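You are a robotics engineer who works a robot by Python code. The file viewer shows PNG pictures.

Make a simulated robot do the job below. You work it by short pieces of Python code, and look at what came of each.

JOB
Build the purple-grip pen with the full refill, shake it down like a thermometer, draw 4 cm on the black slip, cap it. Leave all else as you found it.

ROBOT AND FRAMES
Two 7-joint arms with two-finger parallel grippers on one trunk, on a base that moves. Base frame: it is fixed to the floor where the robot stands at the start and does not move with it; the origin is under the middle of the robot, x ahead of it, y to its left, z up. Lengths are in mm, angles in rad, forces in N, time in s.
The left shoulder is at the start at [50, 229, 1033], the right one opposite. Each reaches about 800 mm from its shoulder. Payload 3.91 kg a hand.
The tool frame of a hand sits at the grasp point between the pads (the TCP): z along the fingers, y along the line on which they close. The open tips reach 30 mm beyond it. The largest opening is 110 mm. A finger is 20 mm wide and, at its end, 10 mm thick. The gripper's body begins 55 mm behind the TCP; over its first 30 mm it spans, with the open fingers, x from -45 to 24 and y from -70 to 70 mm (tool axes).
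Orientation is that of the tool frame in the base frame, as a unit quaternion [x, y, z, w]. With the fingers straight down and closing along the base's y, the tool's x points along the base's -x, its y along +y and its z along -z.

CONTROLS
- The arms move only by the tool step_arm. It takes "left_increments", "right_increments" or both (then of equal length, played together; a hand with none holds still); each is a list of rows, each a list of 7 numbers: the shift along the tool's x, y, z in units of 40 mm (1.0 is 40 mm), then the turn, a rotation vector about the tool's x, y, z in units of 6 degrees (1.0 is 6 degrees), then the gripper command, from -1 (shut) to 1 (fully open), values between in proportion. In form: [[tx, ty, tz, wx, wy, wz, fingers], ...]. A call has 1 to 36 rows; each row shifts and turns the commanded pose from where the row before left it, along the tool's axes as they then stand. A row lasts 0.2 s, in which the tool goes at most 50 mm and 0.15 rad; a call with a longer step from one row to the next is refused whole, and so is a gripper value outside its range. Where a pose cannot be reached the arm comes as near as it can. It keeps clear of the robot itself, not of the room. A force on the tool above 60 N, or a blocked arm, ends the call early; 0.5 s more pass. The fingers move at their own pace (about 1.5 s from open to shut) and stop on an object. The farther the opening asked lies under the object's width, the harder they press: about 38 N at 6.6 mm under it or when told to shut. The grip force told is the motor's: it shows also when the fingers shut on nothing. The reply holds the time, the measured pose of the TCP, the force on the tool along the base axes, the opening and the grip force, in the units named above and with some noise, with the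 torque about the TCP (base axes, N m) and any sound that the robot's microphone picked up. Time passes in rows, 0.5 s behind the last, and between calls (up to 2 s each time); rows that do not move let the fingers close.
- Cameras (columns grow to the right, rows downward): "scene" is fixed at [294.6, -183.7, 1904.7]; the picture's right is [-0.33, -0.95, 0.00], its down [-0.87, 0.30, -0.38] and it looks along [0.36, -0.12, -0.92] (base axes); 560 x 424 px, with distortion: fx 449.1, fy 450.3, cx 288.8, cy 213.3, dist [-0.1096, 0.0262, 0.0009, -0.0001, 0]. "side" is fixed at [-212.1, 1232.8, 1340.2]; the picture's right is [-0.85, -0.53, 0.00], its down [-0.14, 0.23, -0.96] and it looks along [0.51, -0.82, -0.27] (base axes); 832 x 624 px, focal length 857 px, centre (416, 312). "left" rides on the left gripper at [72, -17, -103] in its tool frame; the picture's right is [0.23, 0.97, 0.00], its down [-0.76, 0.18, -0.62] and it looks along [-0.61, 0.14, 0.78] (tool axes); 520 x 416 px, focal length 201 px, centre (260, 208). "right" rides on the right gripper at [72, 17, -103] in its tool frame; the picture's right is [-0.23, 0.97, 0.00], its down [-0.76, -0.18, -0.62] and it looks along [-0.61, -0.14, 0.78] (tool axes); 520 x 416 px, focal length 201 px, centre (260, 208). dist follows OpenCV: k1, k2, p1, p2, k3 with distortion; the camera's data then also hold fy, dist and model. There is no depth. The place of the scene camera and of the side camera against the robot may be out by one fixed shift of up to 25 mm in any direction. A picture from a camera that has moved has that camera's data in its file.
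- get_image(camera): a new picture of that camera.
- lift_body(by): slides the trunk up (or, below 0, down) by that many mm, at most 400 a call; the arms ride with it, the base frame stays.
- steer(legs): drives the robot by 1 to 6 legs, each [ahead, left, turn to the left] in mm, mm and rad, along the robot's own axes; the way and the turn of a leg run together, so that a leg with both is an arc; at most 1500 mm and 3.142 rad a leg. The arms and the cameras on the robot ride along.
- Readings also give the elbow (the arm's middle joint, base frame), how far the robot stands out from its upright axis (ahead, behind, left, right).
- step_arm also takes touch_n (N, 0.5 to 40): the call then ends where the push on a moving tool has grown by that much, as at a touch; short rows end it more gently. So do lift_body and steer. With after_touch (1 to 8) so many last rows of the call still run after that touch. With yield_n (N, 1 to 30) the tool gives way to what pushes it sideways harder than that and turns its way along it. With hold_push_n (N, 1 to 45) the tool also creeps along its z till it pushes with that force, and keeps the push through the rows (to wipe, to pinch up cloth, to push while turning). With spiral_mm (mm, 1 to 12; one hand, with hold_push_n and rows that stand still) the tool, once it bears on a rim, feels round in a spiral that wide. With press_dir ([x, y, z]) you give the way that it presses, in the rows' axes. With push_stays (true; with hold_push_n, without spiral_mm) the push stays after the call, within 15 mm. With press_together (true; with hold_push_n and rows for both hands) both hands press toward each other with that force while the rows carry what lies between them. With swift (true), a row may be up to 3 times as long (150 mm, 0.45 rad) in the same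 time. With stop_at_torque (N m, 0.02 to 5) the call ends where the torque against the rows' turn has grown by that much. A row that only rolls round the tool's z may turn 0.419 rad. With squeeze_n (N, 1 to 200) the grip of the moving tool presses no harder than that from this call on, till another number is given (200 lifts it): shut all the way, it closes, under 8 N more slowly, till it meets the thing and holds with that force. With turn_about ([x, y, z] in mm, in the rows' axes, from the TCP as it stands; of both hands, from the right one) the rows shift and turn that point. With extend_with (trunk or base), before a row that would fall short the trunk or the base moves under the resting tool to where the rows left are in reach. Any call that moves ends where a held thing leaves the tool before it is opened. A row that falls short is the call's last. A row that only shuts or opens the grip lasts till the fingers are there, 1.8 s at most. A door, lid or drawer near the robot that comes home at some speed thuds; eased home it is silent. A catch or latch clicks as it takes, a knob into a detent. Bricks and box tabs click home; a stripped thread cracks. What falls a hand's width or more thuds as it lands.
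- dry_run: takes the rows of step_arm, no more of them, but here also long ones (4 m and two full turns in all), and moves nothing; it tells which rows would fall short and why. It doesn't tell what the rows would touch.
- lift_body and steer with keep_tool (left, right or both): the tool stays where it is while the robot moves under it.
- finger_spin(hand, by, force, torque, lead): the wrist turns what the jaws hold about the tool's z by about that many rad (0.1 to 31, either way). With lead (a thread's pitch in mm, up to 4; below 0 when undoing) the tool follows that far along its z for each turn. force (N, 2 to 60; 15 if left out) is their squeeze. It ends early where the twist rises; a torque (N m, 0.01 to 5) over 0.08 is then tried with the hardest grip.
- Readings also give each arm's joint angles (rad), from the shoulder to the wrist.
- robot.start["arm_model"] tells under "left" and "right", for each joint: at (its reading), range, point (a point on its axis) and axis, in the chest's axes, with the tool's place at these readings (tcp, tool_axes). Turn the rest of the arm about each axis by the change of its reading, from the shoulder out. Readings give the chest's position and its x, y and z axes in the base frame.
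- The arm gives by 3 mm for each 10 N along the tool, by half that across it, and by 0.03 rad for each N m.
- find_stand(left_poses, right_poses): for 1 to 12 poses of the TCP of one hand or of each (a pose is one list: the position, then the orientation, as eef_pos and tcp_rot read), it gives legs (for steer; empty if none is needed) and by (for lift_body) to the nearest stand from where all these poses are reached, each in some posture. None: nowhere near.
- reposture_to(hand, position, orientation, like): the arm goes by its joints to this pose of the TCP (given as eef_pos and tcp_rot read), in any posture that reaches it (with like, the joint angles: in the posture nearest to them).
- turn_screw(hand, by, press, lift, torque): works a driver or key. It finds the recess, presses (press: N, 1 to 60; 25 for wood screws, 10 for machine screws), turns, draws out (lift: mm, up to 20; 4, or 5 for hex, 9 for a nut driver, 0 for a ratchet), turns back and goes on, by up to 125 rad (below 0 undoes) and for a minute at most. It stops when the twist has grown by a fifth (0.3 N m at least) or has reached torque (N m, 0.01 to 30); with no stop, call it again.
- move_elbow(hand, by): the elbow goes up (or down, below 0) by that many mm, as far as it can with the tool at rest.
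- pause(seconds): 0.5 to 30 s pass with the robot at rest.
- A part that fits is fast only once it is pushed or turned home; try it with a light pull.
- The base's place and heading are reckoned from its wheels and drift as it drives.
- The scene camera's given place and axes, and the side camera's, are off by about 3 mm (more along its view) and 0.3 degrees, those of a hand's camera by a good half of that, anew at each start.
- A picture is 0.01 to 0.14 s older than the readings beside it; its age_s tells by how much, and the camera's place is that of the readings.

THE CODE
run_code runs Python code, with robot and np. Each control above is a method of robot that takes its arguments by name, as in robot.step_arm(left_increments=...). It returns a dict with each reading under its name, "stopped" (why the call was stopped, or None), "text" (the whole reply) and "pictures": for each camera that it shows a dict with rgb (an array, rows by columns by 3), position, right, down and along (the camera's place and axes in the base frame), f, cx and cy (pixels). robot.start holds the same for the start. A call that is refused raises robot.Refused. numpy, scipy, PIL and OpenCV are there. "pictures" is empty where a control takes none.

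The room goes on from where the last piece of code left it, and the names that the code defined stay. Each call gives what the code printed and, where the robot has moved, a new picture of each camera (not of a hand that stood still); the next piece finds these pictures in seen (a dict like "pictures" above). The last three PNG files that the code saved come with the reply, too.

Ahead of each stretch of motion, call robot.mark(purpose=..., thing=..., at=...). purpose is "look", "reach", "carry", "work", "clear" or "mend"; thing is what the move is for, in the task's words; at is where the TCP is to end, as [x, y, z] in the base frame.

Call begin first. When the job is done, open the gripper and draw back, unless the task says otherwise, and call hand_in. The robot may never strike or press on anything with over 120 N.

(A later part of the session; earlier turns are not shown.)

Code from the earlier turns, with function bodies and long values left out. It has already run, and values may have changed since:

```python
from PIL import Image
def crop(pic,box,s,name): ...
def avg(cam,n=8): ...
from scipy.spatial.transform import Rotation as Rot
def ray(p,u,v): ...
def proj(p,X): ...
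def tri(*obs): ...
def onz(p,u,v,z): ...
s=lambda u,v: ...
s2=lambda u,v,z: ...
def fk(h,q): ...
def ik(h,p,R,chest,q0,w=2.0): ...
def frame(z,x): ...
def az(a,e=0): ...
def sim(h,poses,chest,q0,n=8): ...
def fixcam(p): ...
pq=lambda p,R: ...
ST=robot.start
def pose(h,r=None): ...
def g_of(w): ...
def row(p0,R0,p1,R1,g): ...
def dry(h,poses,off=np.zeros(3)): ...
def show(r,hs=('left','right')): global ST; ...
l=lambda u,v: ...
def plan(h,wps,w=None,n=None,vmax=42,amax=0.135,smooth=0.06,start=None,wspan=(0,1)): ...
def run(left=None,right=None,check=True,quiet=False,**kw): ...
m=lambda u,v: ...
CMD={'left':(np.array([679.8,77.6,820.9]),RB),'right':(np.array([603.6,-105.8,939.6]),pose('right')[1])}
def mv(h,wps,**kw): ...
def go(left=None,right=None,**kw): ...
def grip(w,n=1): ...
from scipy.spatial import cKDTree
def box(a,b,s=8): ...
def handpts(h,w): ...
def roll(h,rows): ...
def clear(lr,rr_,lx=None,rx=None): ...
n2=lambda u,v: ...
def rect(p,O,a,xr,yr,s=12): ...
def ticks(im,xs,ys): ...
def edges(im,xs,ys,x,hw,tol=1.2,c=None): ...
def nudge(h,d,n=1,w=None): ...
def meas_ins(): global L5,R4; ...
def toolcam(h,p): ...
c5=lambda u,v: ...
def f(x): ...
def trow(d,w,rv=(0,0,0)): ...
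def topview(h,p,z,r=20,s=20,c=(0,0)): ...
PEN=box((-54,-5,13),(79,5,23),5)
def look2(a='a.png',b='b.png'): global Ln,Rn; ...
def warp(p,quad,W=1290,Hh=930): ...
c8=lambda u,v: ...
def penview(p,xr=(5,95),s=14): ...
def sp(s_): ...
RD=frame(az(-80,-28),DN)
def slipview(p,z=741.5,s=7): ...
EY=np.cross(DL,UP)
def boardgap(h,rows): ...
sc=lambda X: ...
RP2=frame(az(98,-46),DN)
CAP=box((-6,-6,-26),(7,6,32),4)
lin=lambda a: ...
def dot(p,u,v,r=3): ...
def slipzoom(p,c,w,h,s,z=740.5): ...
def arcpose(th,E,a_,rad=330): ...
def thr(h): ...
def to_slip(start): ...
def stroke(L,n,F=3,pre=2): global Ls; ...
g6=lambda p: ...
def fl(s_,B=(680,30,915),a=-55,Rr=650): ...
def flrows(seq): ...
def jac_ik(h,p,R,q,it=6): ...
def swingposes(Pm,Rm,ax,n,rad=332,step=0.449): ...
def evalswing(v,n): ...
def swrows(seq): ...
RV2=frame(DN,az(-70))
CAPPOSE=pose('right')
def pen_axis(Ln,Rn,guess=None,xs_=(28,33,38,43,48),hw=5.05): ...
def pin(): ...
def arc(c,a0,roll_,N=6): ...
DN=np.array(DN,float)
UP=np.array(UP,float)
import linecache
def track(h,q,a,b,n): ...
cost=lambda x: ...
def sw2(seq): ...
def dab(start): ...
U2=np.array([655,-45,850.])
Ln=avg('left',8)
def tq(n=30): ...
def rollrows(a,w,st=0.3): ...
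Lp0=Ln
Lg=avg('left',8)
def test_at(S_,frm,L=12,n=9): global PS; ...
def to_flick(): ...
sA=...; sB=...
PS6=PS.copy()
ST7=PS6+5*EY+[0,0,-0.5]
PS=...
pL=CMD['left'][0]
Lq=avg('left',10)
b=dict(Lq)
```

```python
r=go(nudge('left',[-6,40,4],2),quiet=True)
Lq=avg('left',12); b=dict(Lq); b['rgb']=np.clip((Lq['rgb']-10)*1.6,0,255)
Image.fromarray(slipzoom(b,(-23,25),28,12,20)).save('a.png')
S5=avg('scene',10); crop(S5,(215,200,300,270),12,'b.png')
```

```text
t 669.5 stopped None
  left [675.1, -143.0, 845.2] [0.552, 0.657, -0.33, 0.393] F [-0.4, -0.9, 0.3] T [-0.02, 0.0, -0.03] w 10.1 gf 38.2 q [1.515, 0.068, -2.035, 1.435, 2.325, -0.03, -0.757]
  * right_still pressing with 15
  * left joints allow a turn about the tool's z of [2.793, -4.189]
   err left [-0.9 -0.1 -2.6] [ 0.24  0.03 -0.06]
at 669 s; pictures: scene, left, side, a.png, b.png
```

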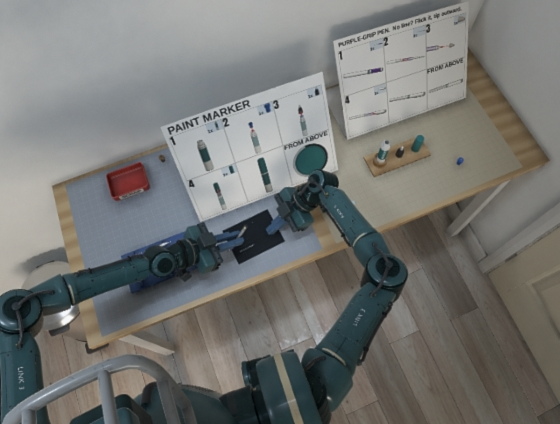

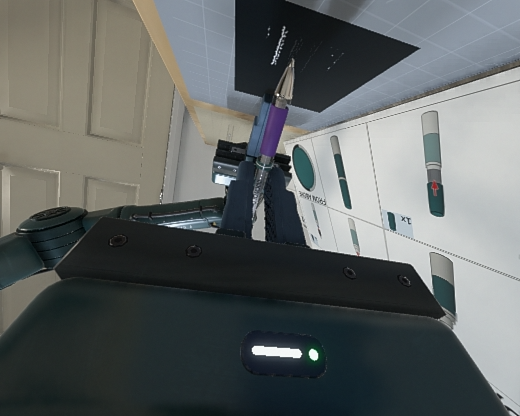

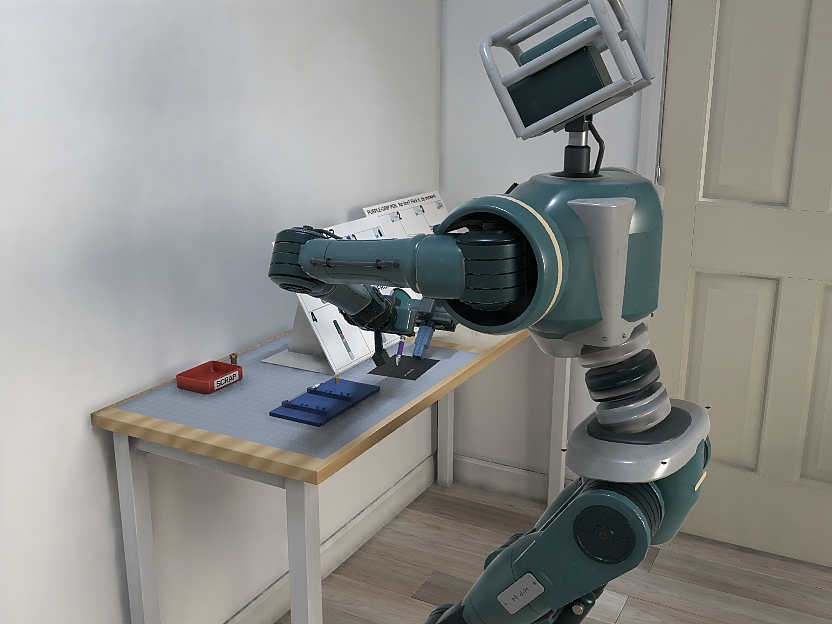

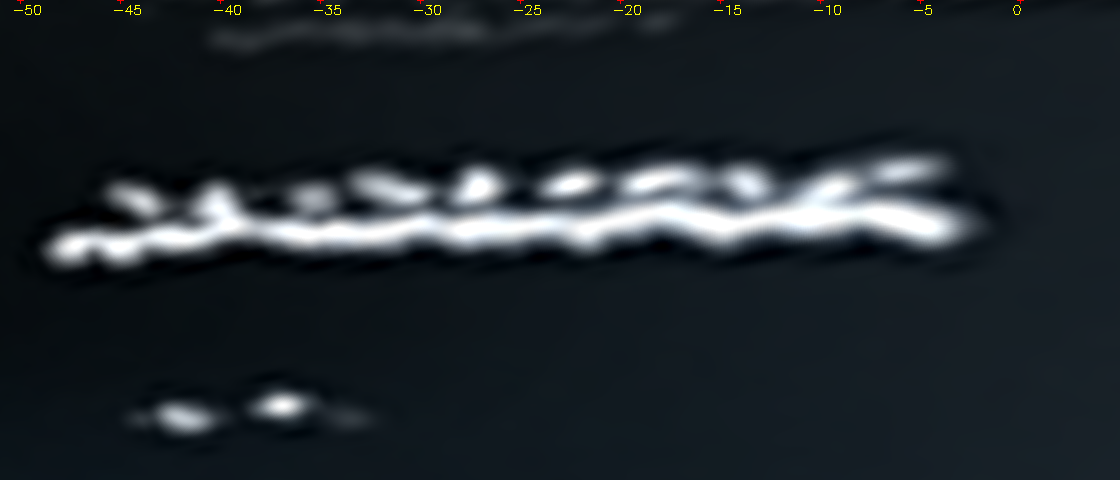

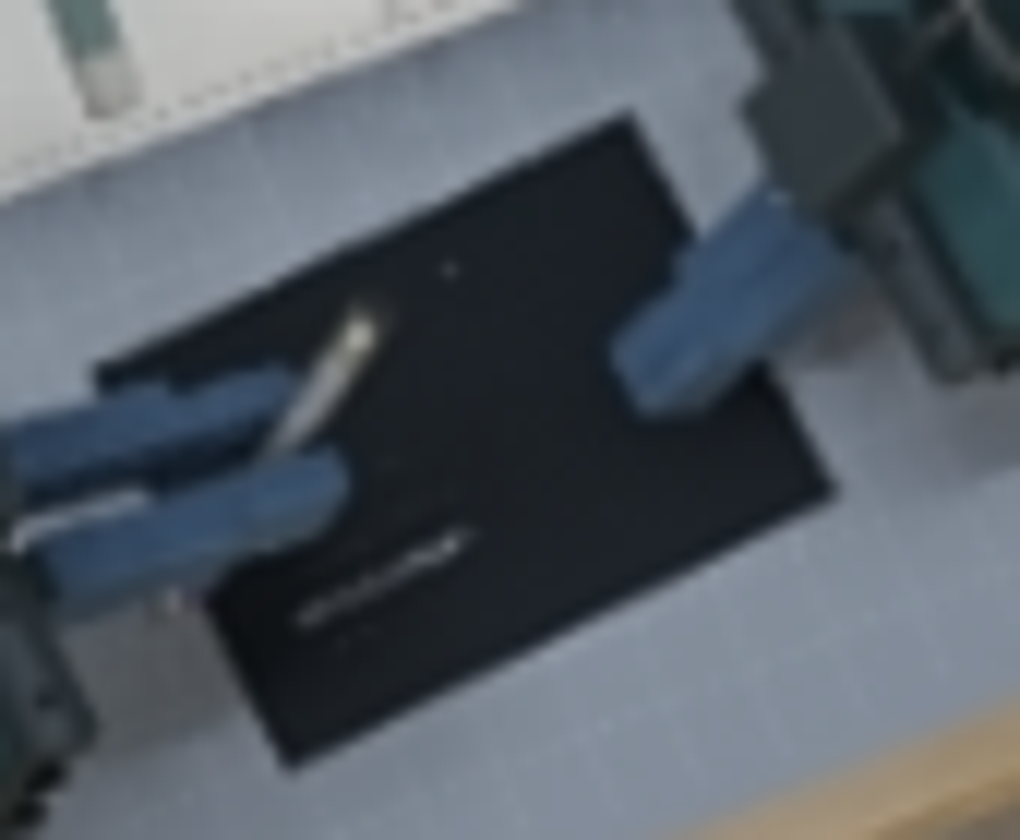

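```python
pR,RR=pose('right'); CMD['right']=(pR+[-2,2,-7],RP2)
RU4=frame(az(-68,-2.5),UP); CP=np.array([687.4,-480.4,798]); RV3=frame(DN,az(-74))
lr=mv('left',[([668,-100,872],frame(az(-74,-12),az(-164))),(U2,RU4)],smooth=0.04)
rr=mv('right',[(pR+[0,-3,35],RP2),(CP+[5,110,65],frame(az(100,-70),DN)),(CP+[0,0,50],RV3)],w=32,wspan=(0.3,1),smooth=0.03,n=16)
clear(lr,rr,PEN,None); boardgap('right',rr)
capc=np.array([[687.4,-480.4,z] for z in range(740,800,4)])
print('cap gap',[int(cKDTree(handpts('right',max(w,6))@R.T+p).query(capc)[0].min()) for p,R,w in roll('right',rr)])
robot.mark(purpose='reach',thing='cap',at=CP.tolist())
r=go(lr,rr)
Rn=avg('right',8); crop(Rn,(215,90,305,210),8,'a.png')
print(proj(Rn,np.array([[687.4,-480.4,740.2],[687.4,-480.4,798.7]])),(proj(Rn,np.array([[687.4,-480.4,740.2],[687.4,-480.4,798.7]]))-[215,90])*8)
```

```text
gap [ 98.  98.  97. 110. 126. 143. 161. 179. 198. 215. 232. 249. 266. 284. 299. 308. 313. 318. 324. 329. 334. 339. 344. 349. 352. 353.]
zmin [[768. 769. 772. 776. 782. 789. 797. 806. 809. 809. 809. 811. 813. 807. 800. 795. 790. 787. 786. 786. 788. 791. 795. 797. 795. 795.]
 [740. 755. 774. 785. 793. 801. 810. 818. 827. 830. 827. 825. 822. 820. 818. 818. 818. 818. 818. 818. 818. 818. 818. 818. 818. 818.]]
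board [45, 52, 61, 70, 78, 86, 95, 103, 111, 116, 118, 119, 121, 123, 124, 124]
cap gap [37, 39, 48, 52, 52, 58, 71, 88, 106, 102, 81, 60, 41, 27, 26, 27]
t 675.2 stopped None
  left [656.4, -44.3, 847.4] [0.601, -0.404, 0.571, 0.386] F [1.0, 0.3, -0.3] T [0.03, 0.01, -0.02] w 10.1 gf 38.1 q [0.724, 0.476, -1.314, 1.738, 2.88, -0.007, 1.08]
  right [687.5, -482.0, 844.6] [0.799, -0.601, 0.001, -0.002] F [0.4, -0.1, 0.5] T [-0.02, 0.0, -0.01] w 32.1 gf 0.0 q [1.283, 1.216, -1.363, 1.236, -1.642, 1.475, 1.304]
  * left joints allow a turn about the tool's z of [6.283, -1.92]
  * right joints allow a turn about the tool's z of [1.571, -4.189]
   err left [ 1.4  0.7 -2.6] [0.25 0.26 0.04]
   err right [ 0.1 -1.6 -3.4] [ 0.11 -0.23  0.1 ]
[[259.82 141.16]
 [259.44 167.05]] [[358.54 409.27]
 [355.49 616.42]]
at 675 s; pictures: scene, right, left, side, a.png
```

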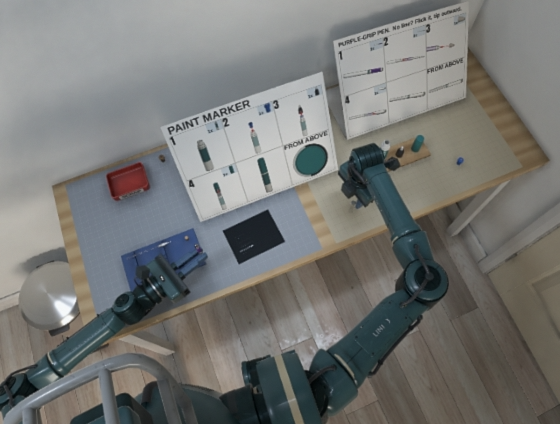

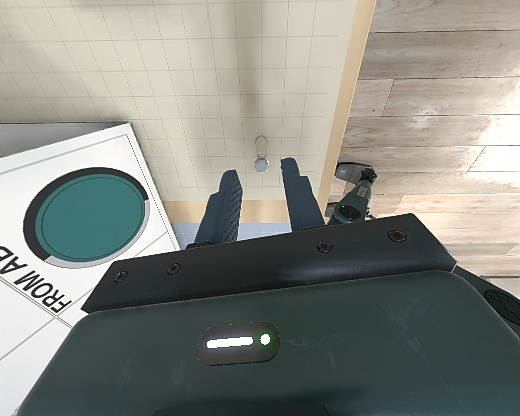

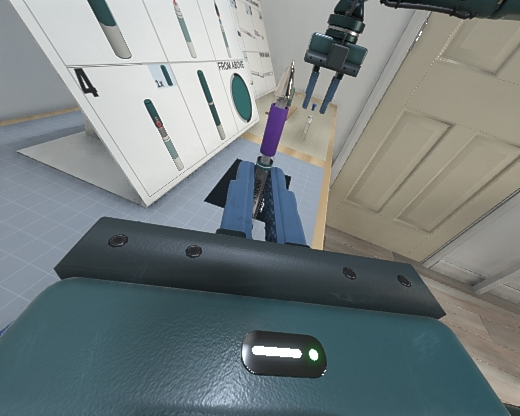

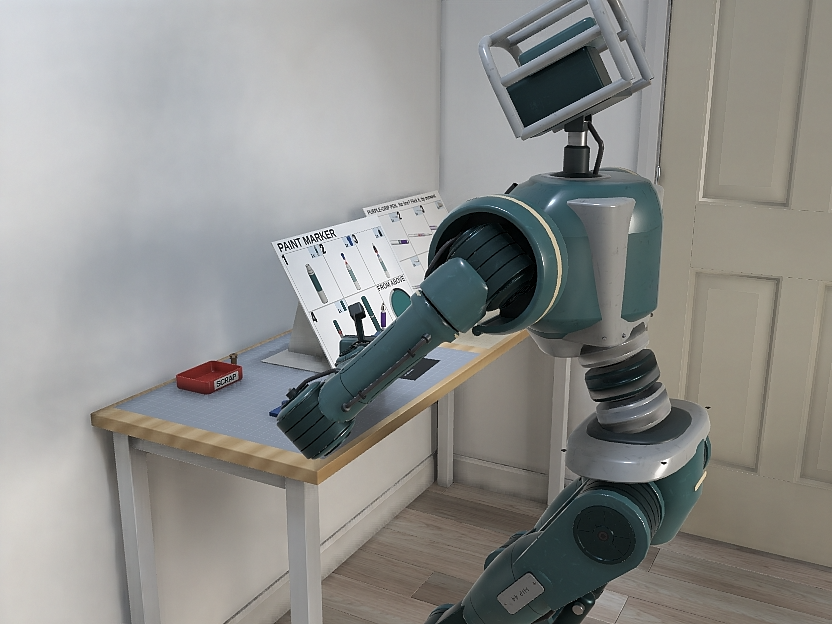

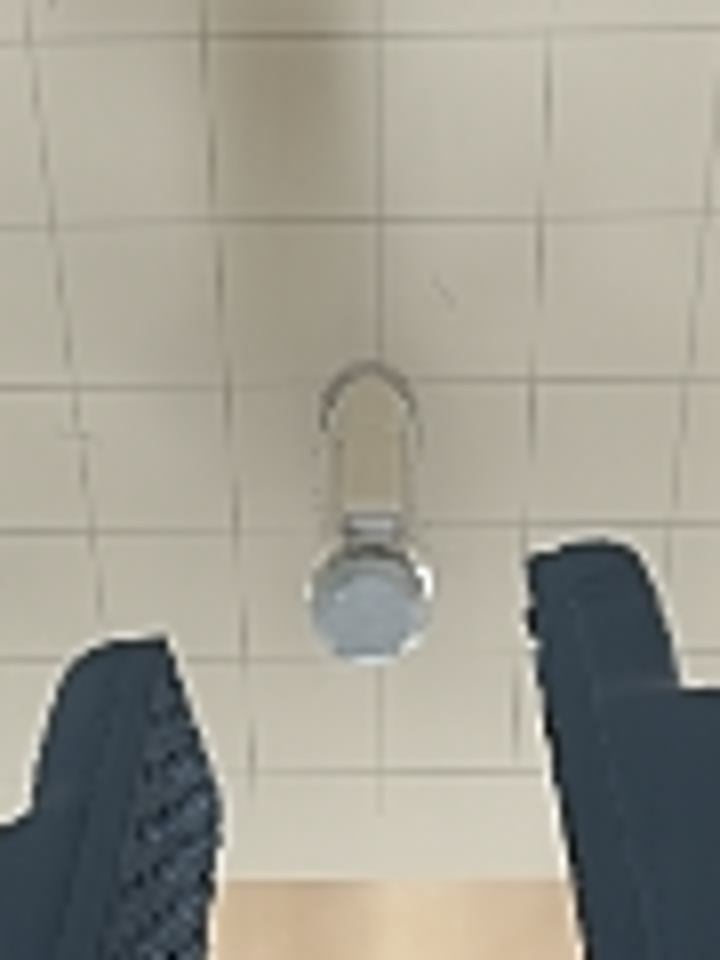

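```python
def toolray(h,u,v,z):
    T=toolcam(h,dict(rgb=None)); d=T['along']+T['right']*(u-T['cx'])/T['f']+T['down']*(v-T['cy'])/T['f']
    return T['position']+d*(z-T['position'][2])/d[2]
pR,RR=pose('right'); c=toolray('right',215+370/8,90+612/8,pR[2]-798.7); print(c, toolray('right',215+369/8,90+410/8,pR[2]-740.2))
d=RR@(c-[-0.6,0.3,0])+[0,0,-2]
CMD['right']=(pR,RV3)
r=go(right=mv('right',[(pR+d,RV3)],w=22,n=5),quiet=True)
Rn=avg('right',8); Image.fromarray(topview('right',Rn,pose('right')[0][2]-798.7,r=25,s=16,c=(10,0))).save('a.png')
```

```text
[-1.14  0.79 45.9 ] [ -1.81   0.8  104.4 ]
t 676.7 stopped None
  right [688.2, -482.0, 796.8] [0.799, -0.601, 0.001, -0.001] F [-0.2, -0.1, -0.3] T [0.02, 0.02, -0.05] w 22.3 gf 0.1 q [1.194, 1.182, -1.382, 1.18, -1.639, 1.367, 1.283]
  * right joints allow a turn about the tool's z of [1.571, -4.189]
   err right [ 1.14 -0.47  0.1 ] [ 0.02 -0.16  0.1 ]
at 677 s; pictures: scene, right, side, a.png
```

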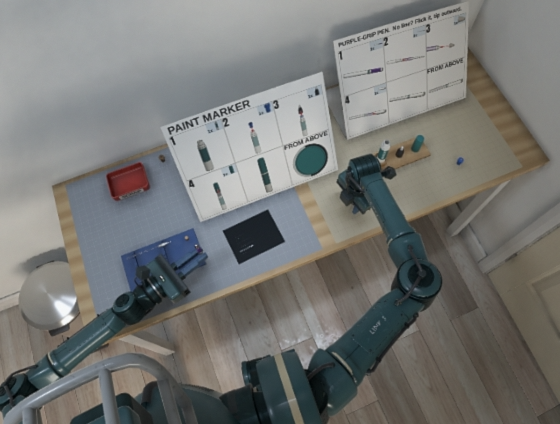

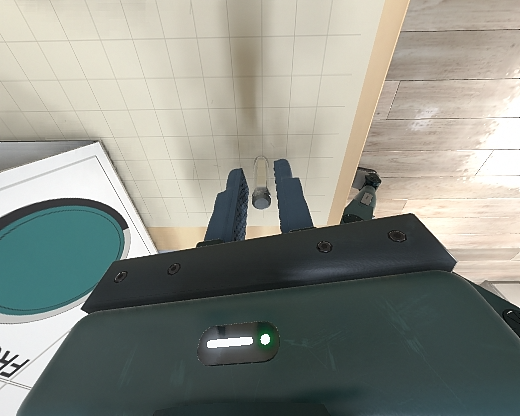

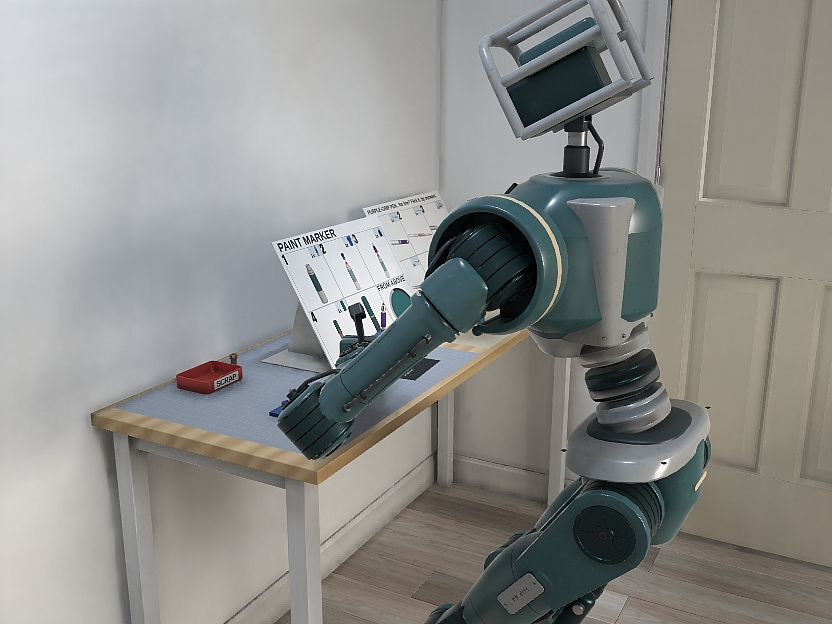

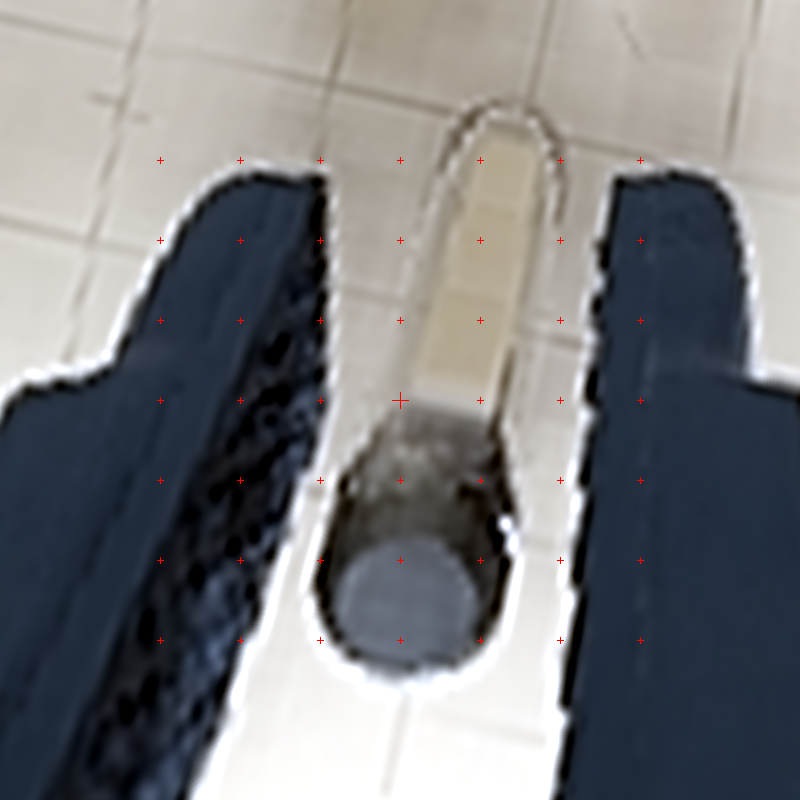

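```python
r=run(right=grip(0,1),squeeze_n=34,quiet=True)
pR,RR=pose('right'); ZM=pR[2]-740.2; print('mouth at tool z',ZM)
CAP=box((-9,-6,-2),(8,6,57),4)
pL,RL=pose('left'); TIPW=pL+RL@[72,0.3,18.5]; RK2=frame(DN,az(15))
tgt=TIPW+[0,0,ZM+14]-RK2@[-2.3,0,0]
if 9<ST['right_gripper_width']<14:
    CMD['right']=(pR,RV3); CMD['left']=pose('left')
    rr=mv('right',[(pR+[0,0,45],RV3),(tgt+[5,-120,12],frame(DN,az(-8))),(tgt,RK2)],smooth=0.04)
    clear([],rr,PEN,CAP); boardgap('right',rr)
    robot.mark(purpose='carry',thing='cap onto the pen',at=(tgt-[0,0,68]).tolist())
    r=go(right=rr)
def capview():
    global Rn,Ln
    Rn=avg('right',8);Ln=avg('left',8)
    im,xs,ys,_=rect(toolcam('left',Ln),np.array([0,0,18.5]),np.array([1.,0,0]),(5,100),(-14,14),13); Image.fromarray(ticks(im,xs,ys)).save('b.png')
    im,xs,ys,_=rect(toolcam('right',Rn),np.array([-2.6,0.3,0]),np.array([0,0,1.]),(-15,150),(-14,14),8); Image.fromarray(ticks(im,xs,ys)).save('a.png')
capview()
```

```text
t 677.6 stopped None
  right [689.4, -482.6, 797.9] [0.799, -0.601, 0.001, -0.001] F [0.0, -0.4, 0.0] T [0.03, -0.01, -0.01] w 12.0 gf 31.1 q [1.196, 1.183, -1.381, 1.182, -1.639, 1.368, 1.285]
  * left_mean force [-0.15, -0.12, -0.13]
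  * right_mean force [0.05, -0.07, 0.14]
  * right joints allow a turn about the tool's z of [1.571, -4.189]
mouth at tool z 57.69999999999993
gap [353. 348. 321. 280. 242. 206. 176. 152. 137. 129. 101.  67.  29.   9.   8.]
zmin [[792. 792. 792. 792. 792. 792. 792. 792. 792. 792. 792. 792. 792. 792. 792.]
 [751. 778. 802. 820. 838. 856. 874. 892. 910. 928. 941. 941. 937. 934. 933.]]
board [103, 116, 127, 137, 147, 157, 167, 173, 176, 181, 185, 183, 178, 174, 173]
t 681.1 stopped None
  left [656.4, -44.4, 847.4] [0.6, -0.404, 0.572, 0.387] F [-0.1, 0.4, -0.3] T [0.06, 0.01, -0.01] w 10.1 gf 38.1 q [0.721, 0.476, -1.311, 1.738, 2.878, -0.007, 1.079]
  right [664.1, -63.1, 986.5] [0.991, 0.131, 0.0, 0.001] F [-0.2, 0.8, 0.4] T [0.02, -0.01, -0.01] w 12.0 gf 31.4 q [1.637, 0.562, -1.396, 1.751, -1.478, 1.77, 0.939]
  * right joints allow a turn about the tool's z of [2.094, -3.84]
   err right [-2.28  1.18 -3.31] [-0.11 -0.01  0.06]
at 681 s; pictures: scene, right, side, b.png, a.png
```

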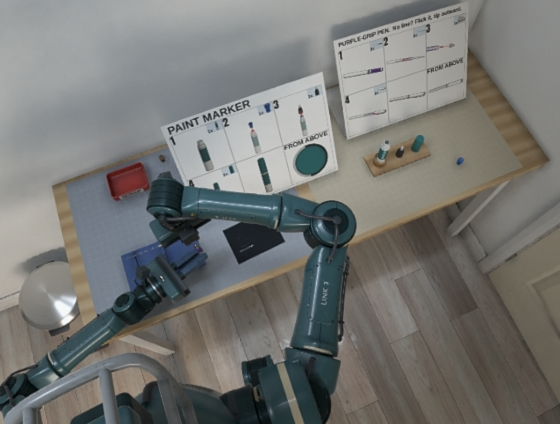

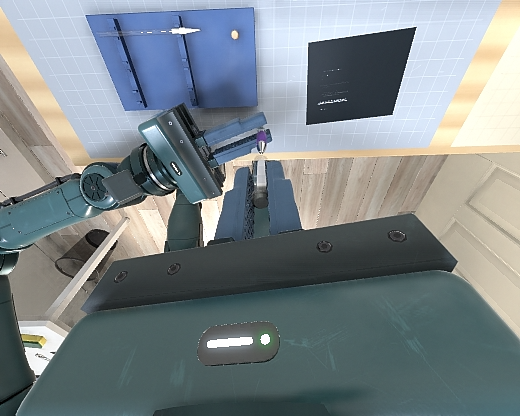

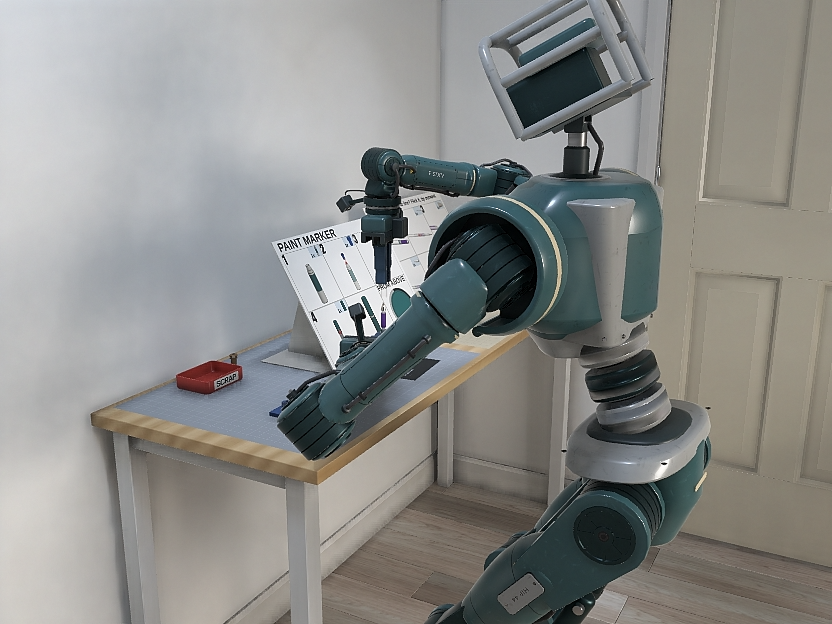

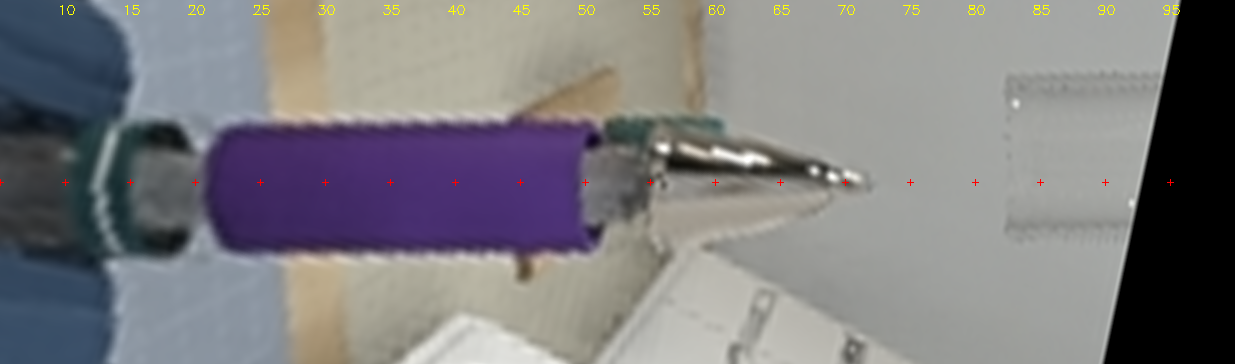

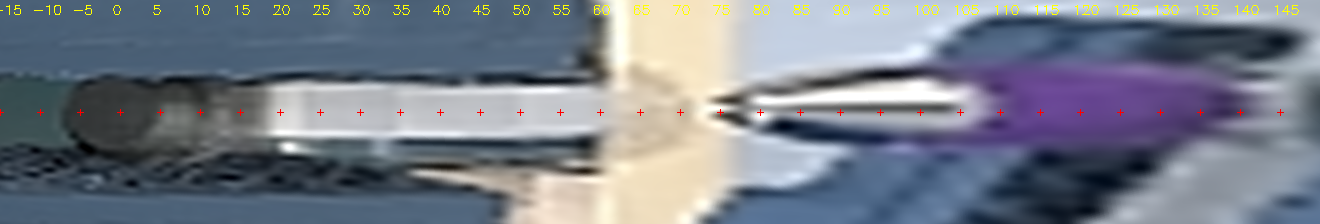

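```python
pR,RR=pose('right'); CMD['right']=(pR,RR); M=np.array([-2.6,0.3,57.7])
R2_=RR@Rot.from_rotvec([np.radians(-1.3),0,0]).as_matrix()
mouth=pR+RR@M+np.array([1.76,0.7,0])
rr=mv('right',[(mouth+[0,0,-9]-R2_@M,R2_),(mouth+[0,0,-9]+R2_[:,2]*14-R2_@M,R2_)],n=5,smooth=0.02)
r=go(right=rr); capview()
```

```text
t 682.6 stopped None
  left [656.3, -44.3, 847.0] [0.601, -0.403, 0.572, 0.386] F [0.8, -0.1, 0.5] T [-0.01, 0.0, 0.01] w 10.1 gf 38.1 q [0.719, 0.476, -1.311, 1.737, 2.878, -0.007, 1.079]
  right [666.4, -62.0, 966.4] [0.991, 0.131, 0.003, 0.012] F [0.1, -0.7, -0.4] T [-0.08, 0.0, 0.0] w 12.0 gf 31.0 q [1.609, 0.553, -1.429, 1.751, -1.524, 1.742, 0.941]
  * right joints allow a turn about the tool's z of [2.094, -3.84]
   err right [ 0.79 -0.53  2.92] [ 0.05 -0.17  0.  ]
at 683 s; pictures: scene, right, side, b.png, a.png
```

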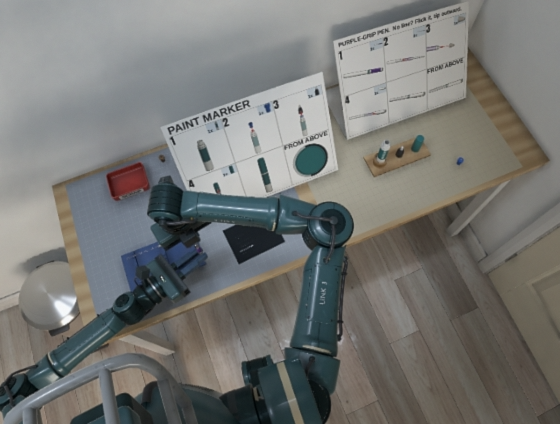

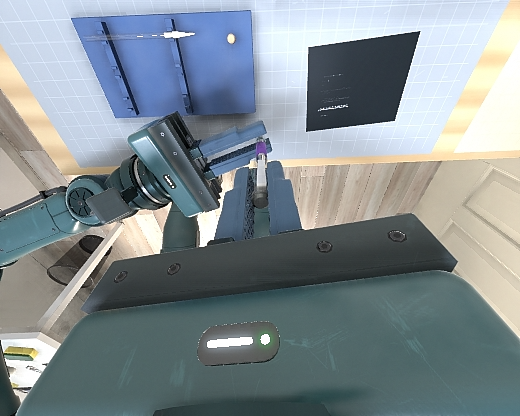

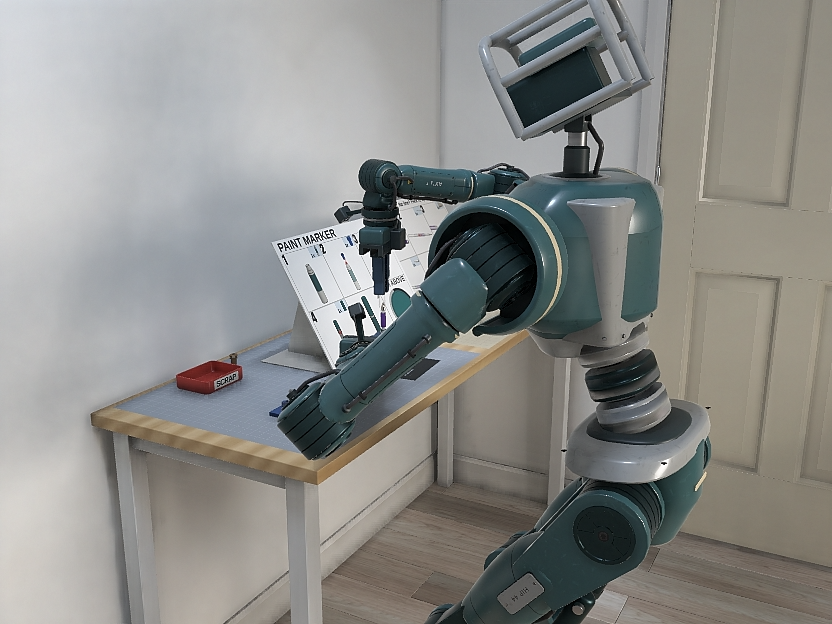

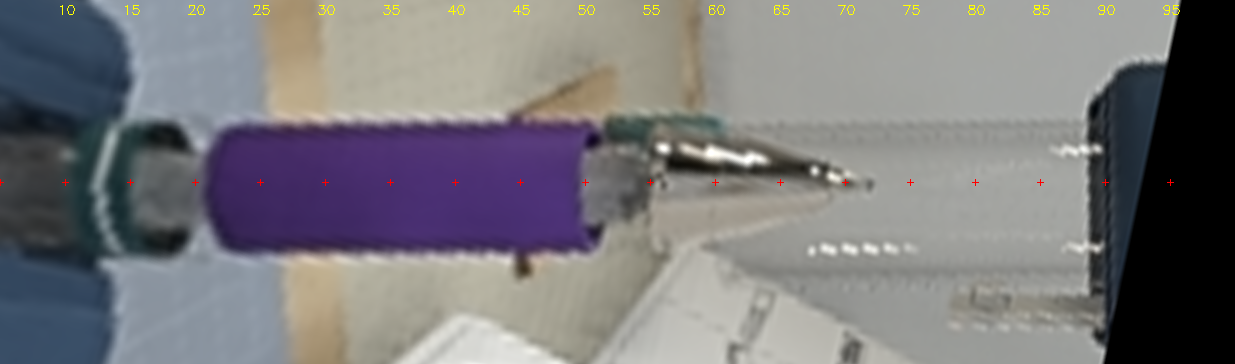

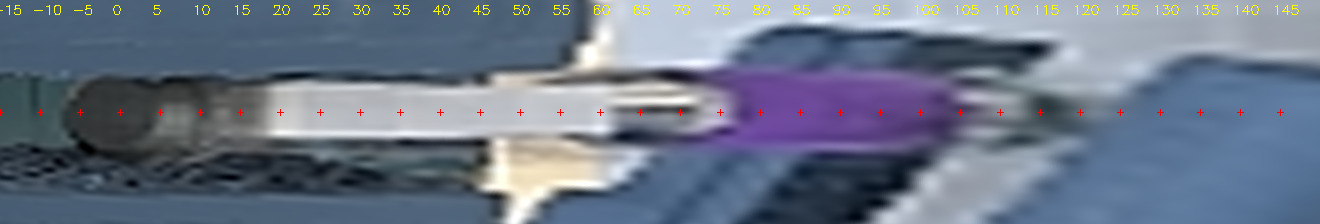

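```python
RR=pose('right')[1]; dl=RR.T@np.array([-1.3,-0.5,0])
r=run(right=[trow(dl/2+[0,0,1.2],0)]*2+[trow((0,0,2),0)]*8,touch_n=4); capview()
```

```text
t 685.0 stopped None
  left [656.2, -44.7, 847.0] [0.601, -0.404, 0.572, 0.386] F [0.1, -0.3, -0.1] T [0.01, 0.0, 0.0] w 10.1 gf 37.9 q [0.723, 0.475, -1.314, 1.737, 2.878, -0.007, 1.079]
  right [665.1, -65.3, 947.7] [0.991, 0.131, 0.001, 0.012] F [-0.3, 1.0, 0.0] T [0.06, 0.03, 0.01] w 12.0 gf 30.3 q [1.578, 0.562, -1.447, 1.766, -1.553, 1.716, 0.942]
  * right joints allow a turn about the tool's z of [1.92, -3.84]
at 685 s; pictures: scene, right, side, b.png, a.png
```

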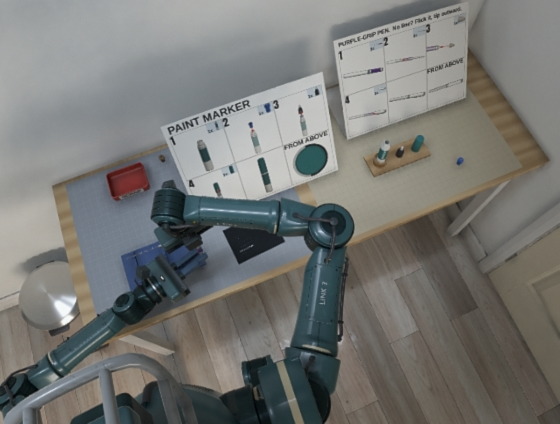

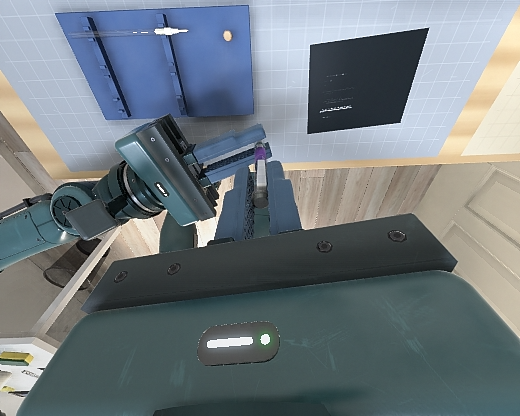

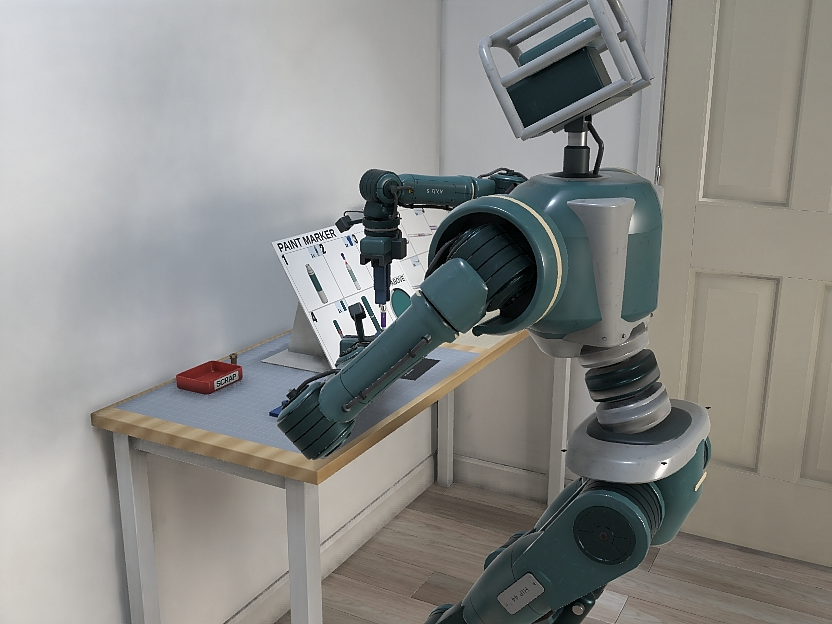

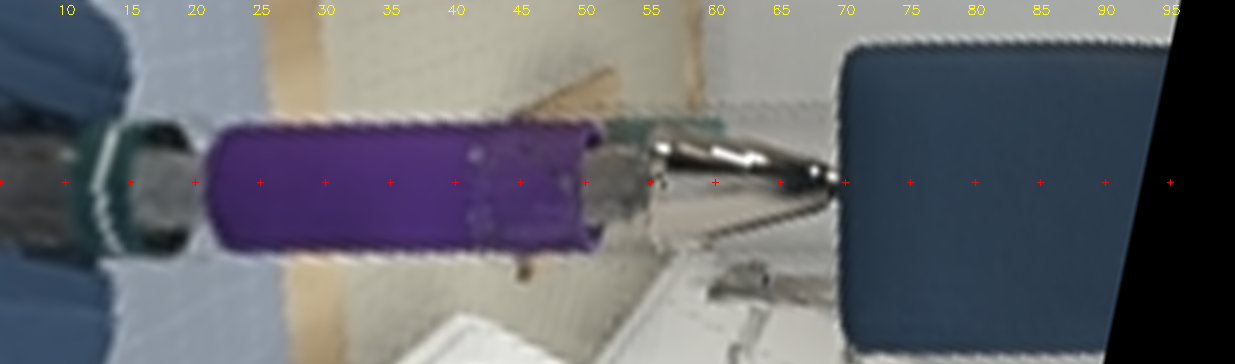

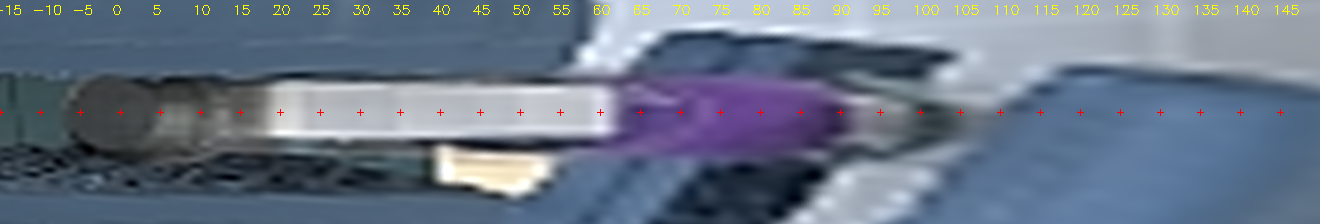

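```python
robot.mark(purpose='work',thing='cap, pressed home',at=(pose('right')[0]-[0,0,25]).tolist())
r=run(right=[trow((0,0,2.3),0)]*7+[trow((0,0,1),0)]*13,touch_n=6); capview()
```

```text
t 689.3 stopped stopped in row 19 (right hand): the force on the tool changed by as much as was asked; the commanded pose now lies on the row's line, as far along as the tool got
  left [656.0, -46.0, 845.7] [0.6, -0.404, 0.572, 0.387] F [-0.4, -0.3, -1.6] T [-0.03, 0.01, 0.01] w 10.1 gf 37.7 q [0.714, 0.475, -1.307, 1.733, 2.875, -0.014, 1.075]
  right [665.8, -63.3, 923.5] [0.991, 0.131, 0.001, 0.012] F [0.0, -0.3, 1.1] T [0.05, 0.03, 0.01] w 12.0 gf 30.7 q [1.538, 0.565, -1.471, 1.775, -1.595, 1.679, 0.944]
  * right joints allow a turn about the tool's z of [2.094, -3.84]
  * stopped in row 19 (right hand) the force on the tool changed by as much as was asked; the commanded pose now lies on the row's line, as far along as the tool got
at 689 s; pictures: scene, right, side, b.png, a.png
```

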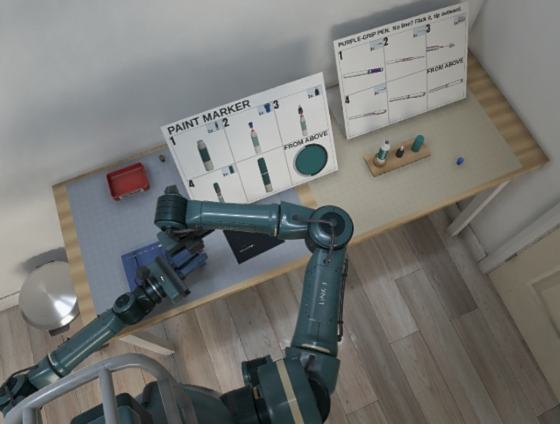

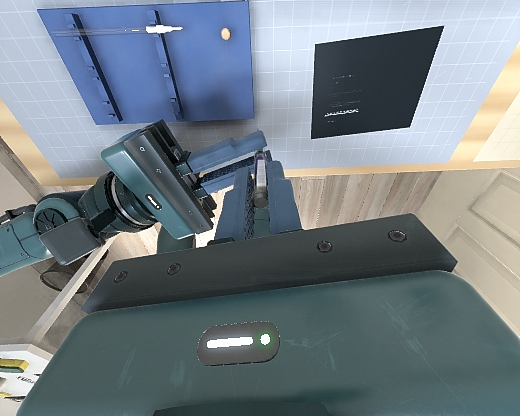

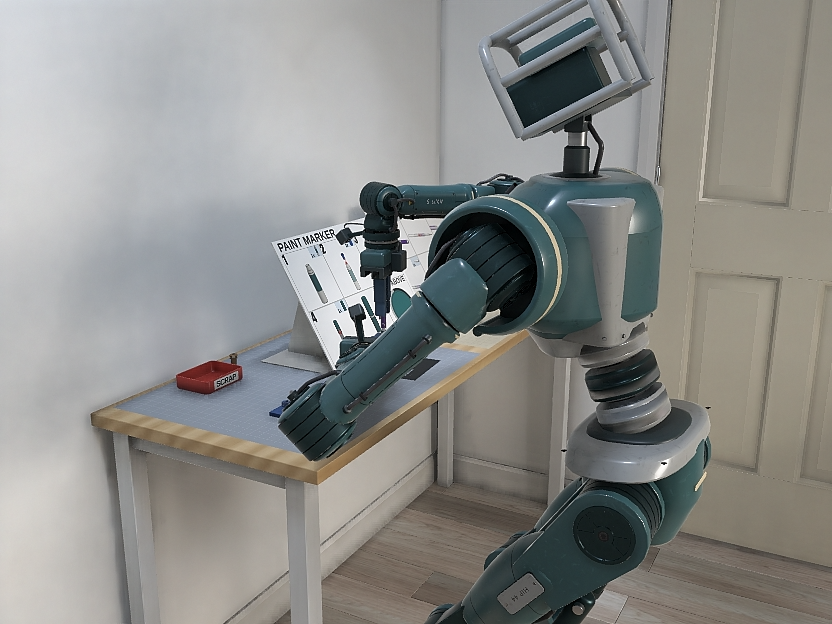

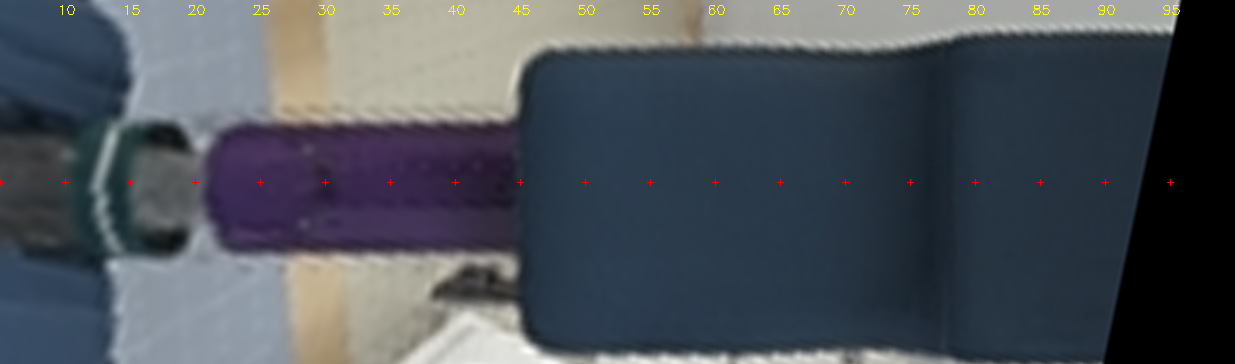

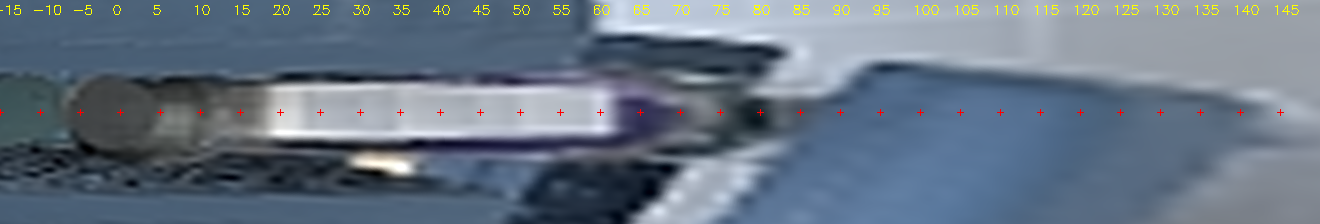

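```python
r=run(right=grip(0,7),hold_push_n=18); capview(); print(pose('right')[0]-pose('left')[0])
```

```text
t 691.1 stopped None
  left [656.2, -44.4, 840.5] [0.604, -0.404, 0.57, 0.384] F [1.7, 1.0, -19.6] T [0.17, 0.09, 0.05] w 10.1 gf 38.0 q [0.712, 0.475, -1.312, 1.728, 2.875, -0.01, 1.077]
  right [665.7, -63.0, 918.1] [0.991, 0.132, 0.002, 0.01] F [-1.9, -0.2, 19.3] T [0.11, 0.23, 0.02] w 12.0 gf 30.7 q [1.525, 0.567, -1.473, 1.773, -1.604, 1.665, 0.939]
  * left_mean force [1.2, 0.33, -13.2]
  * right_mean force [-1.04, -0.15, 12.98]
  * right joints allow a turn about the tool's z of [2.094, -3.84]
  * heard snap
[  9.5 -18.6  77.6]
at 691 s; pictures: scene, right, left, side, b.png, a.png
```

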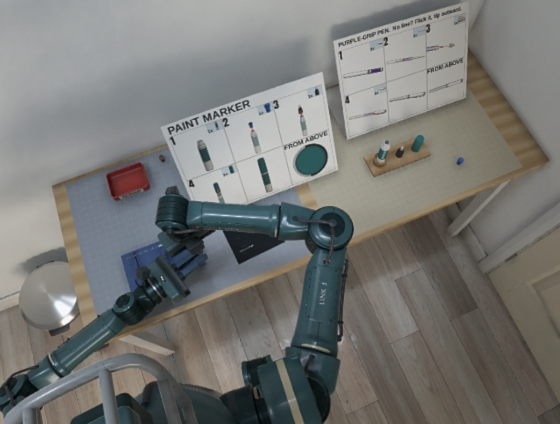

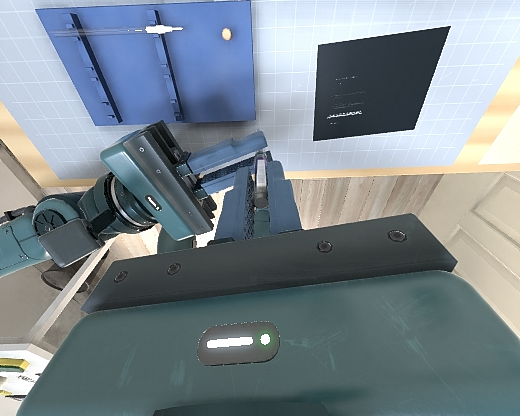

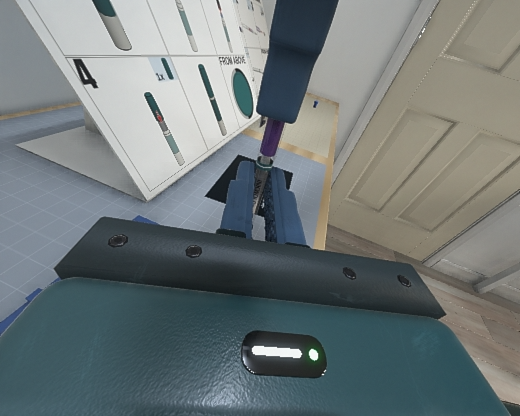

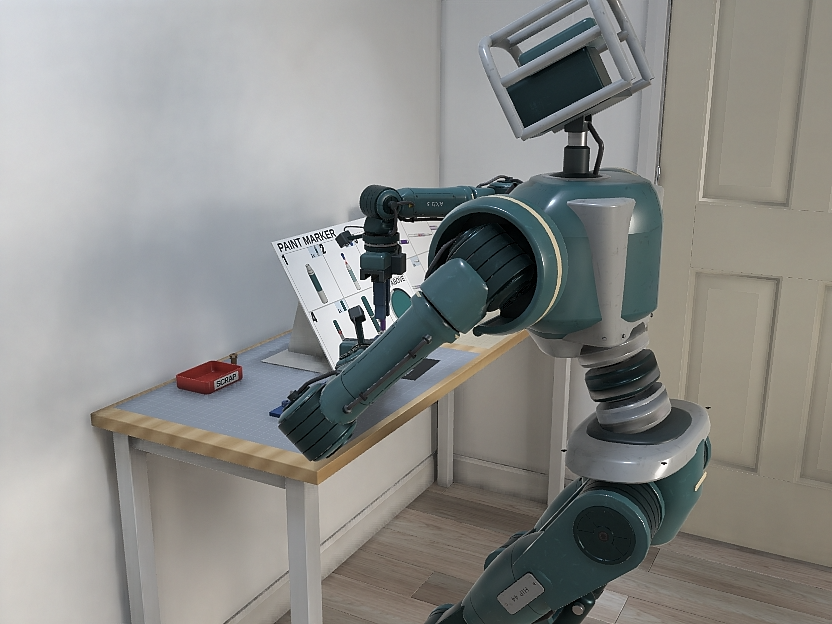

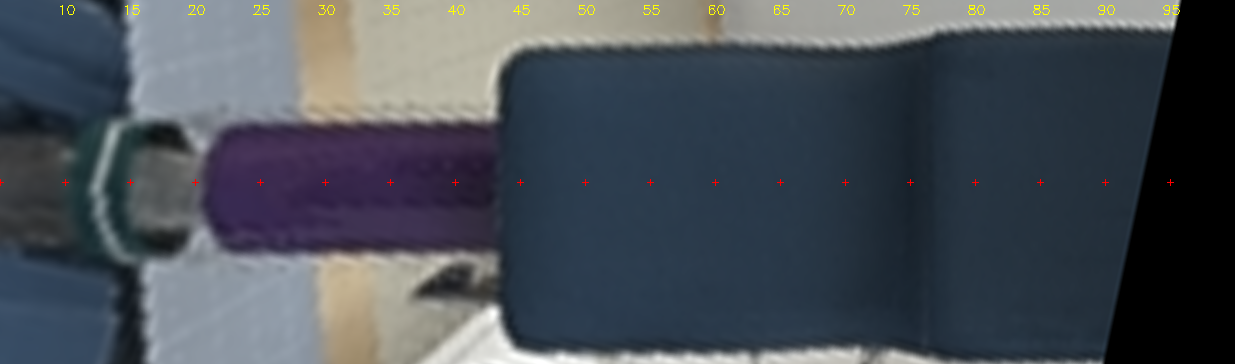

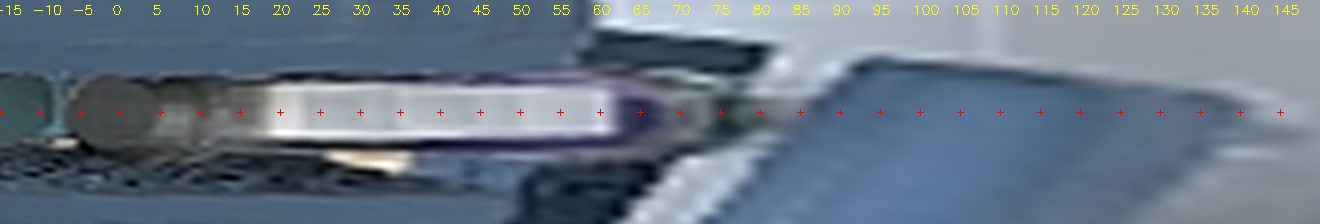

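```python
Lk=avg('left',40); ims=[]
for p in (Lk,Lp0):
    im,xs,ys,_=rect(toolcam('left',p),np.array([0,0,18.5]),np.array([1.,0,0]),(8,42),(-8.5,8.5),32); ims.append(ticks(np.clip((im-40)*1.6,0,255),xs,ys))
Image.fromarray(np.vstack(ims)).save('a.png')
```

```text
at 691 s; pictures: a.png
```

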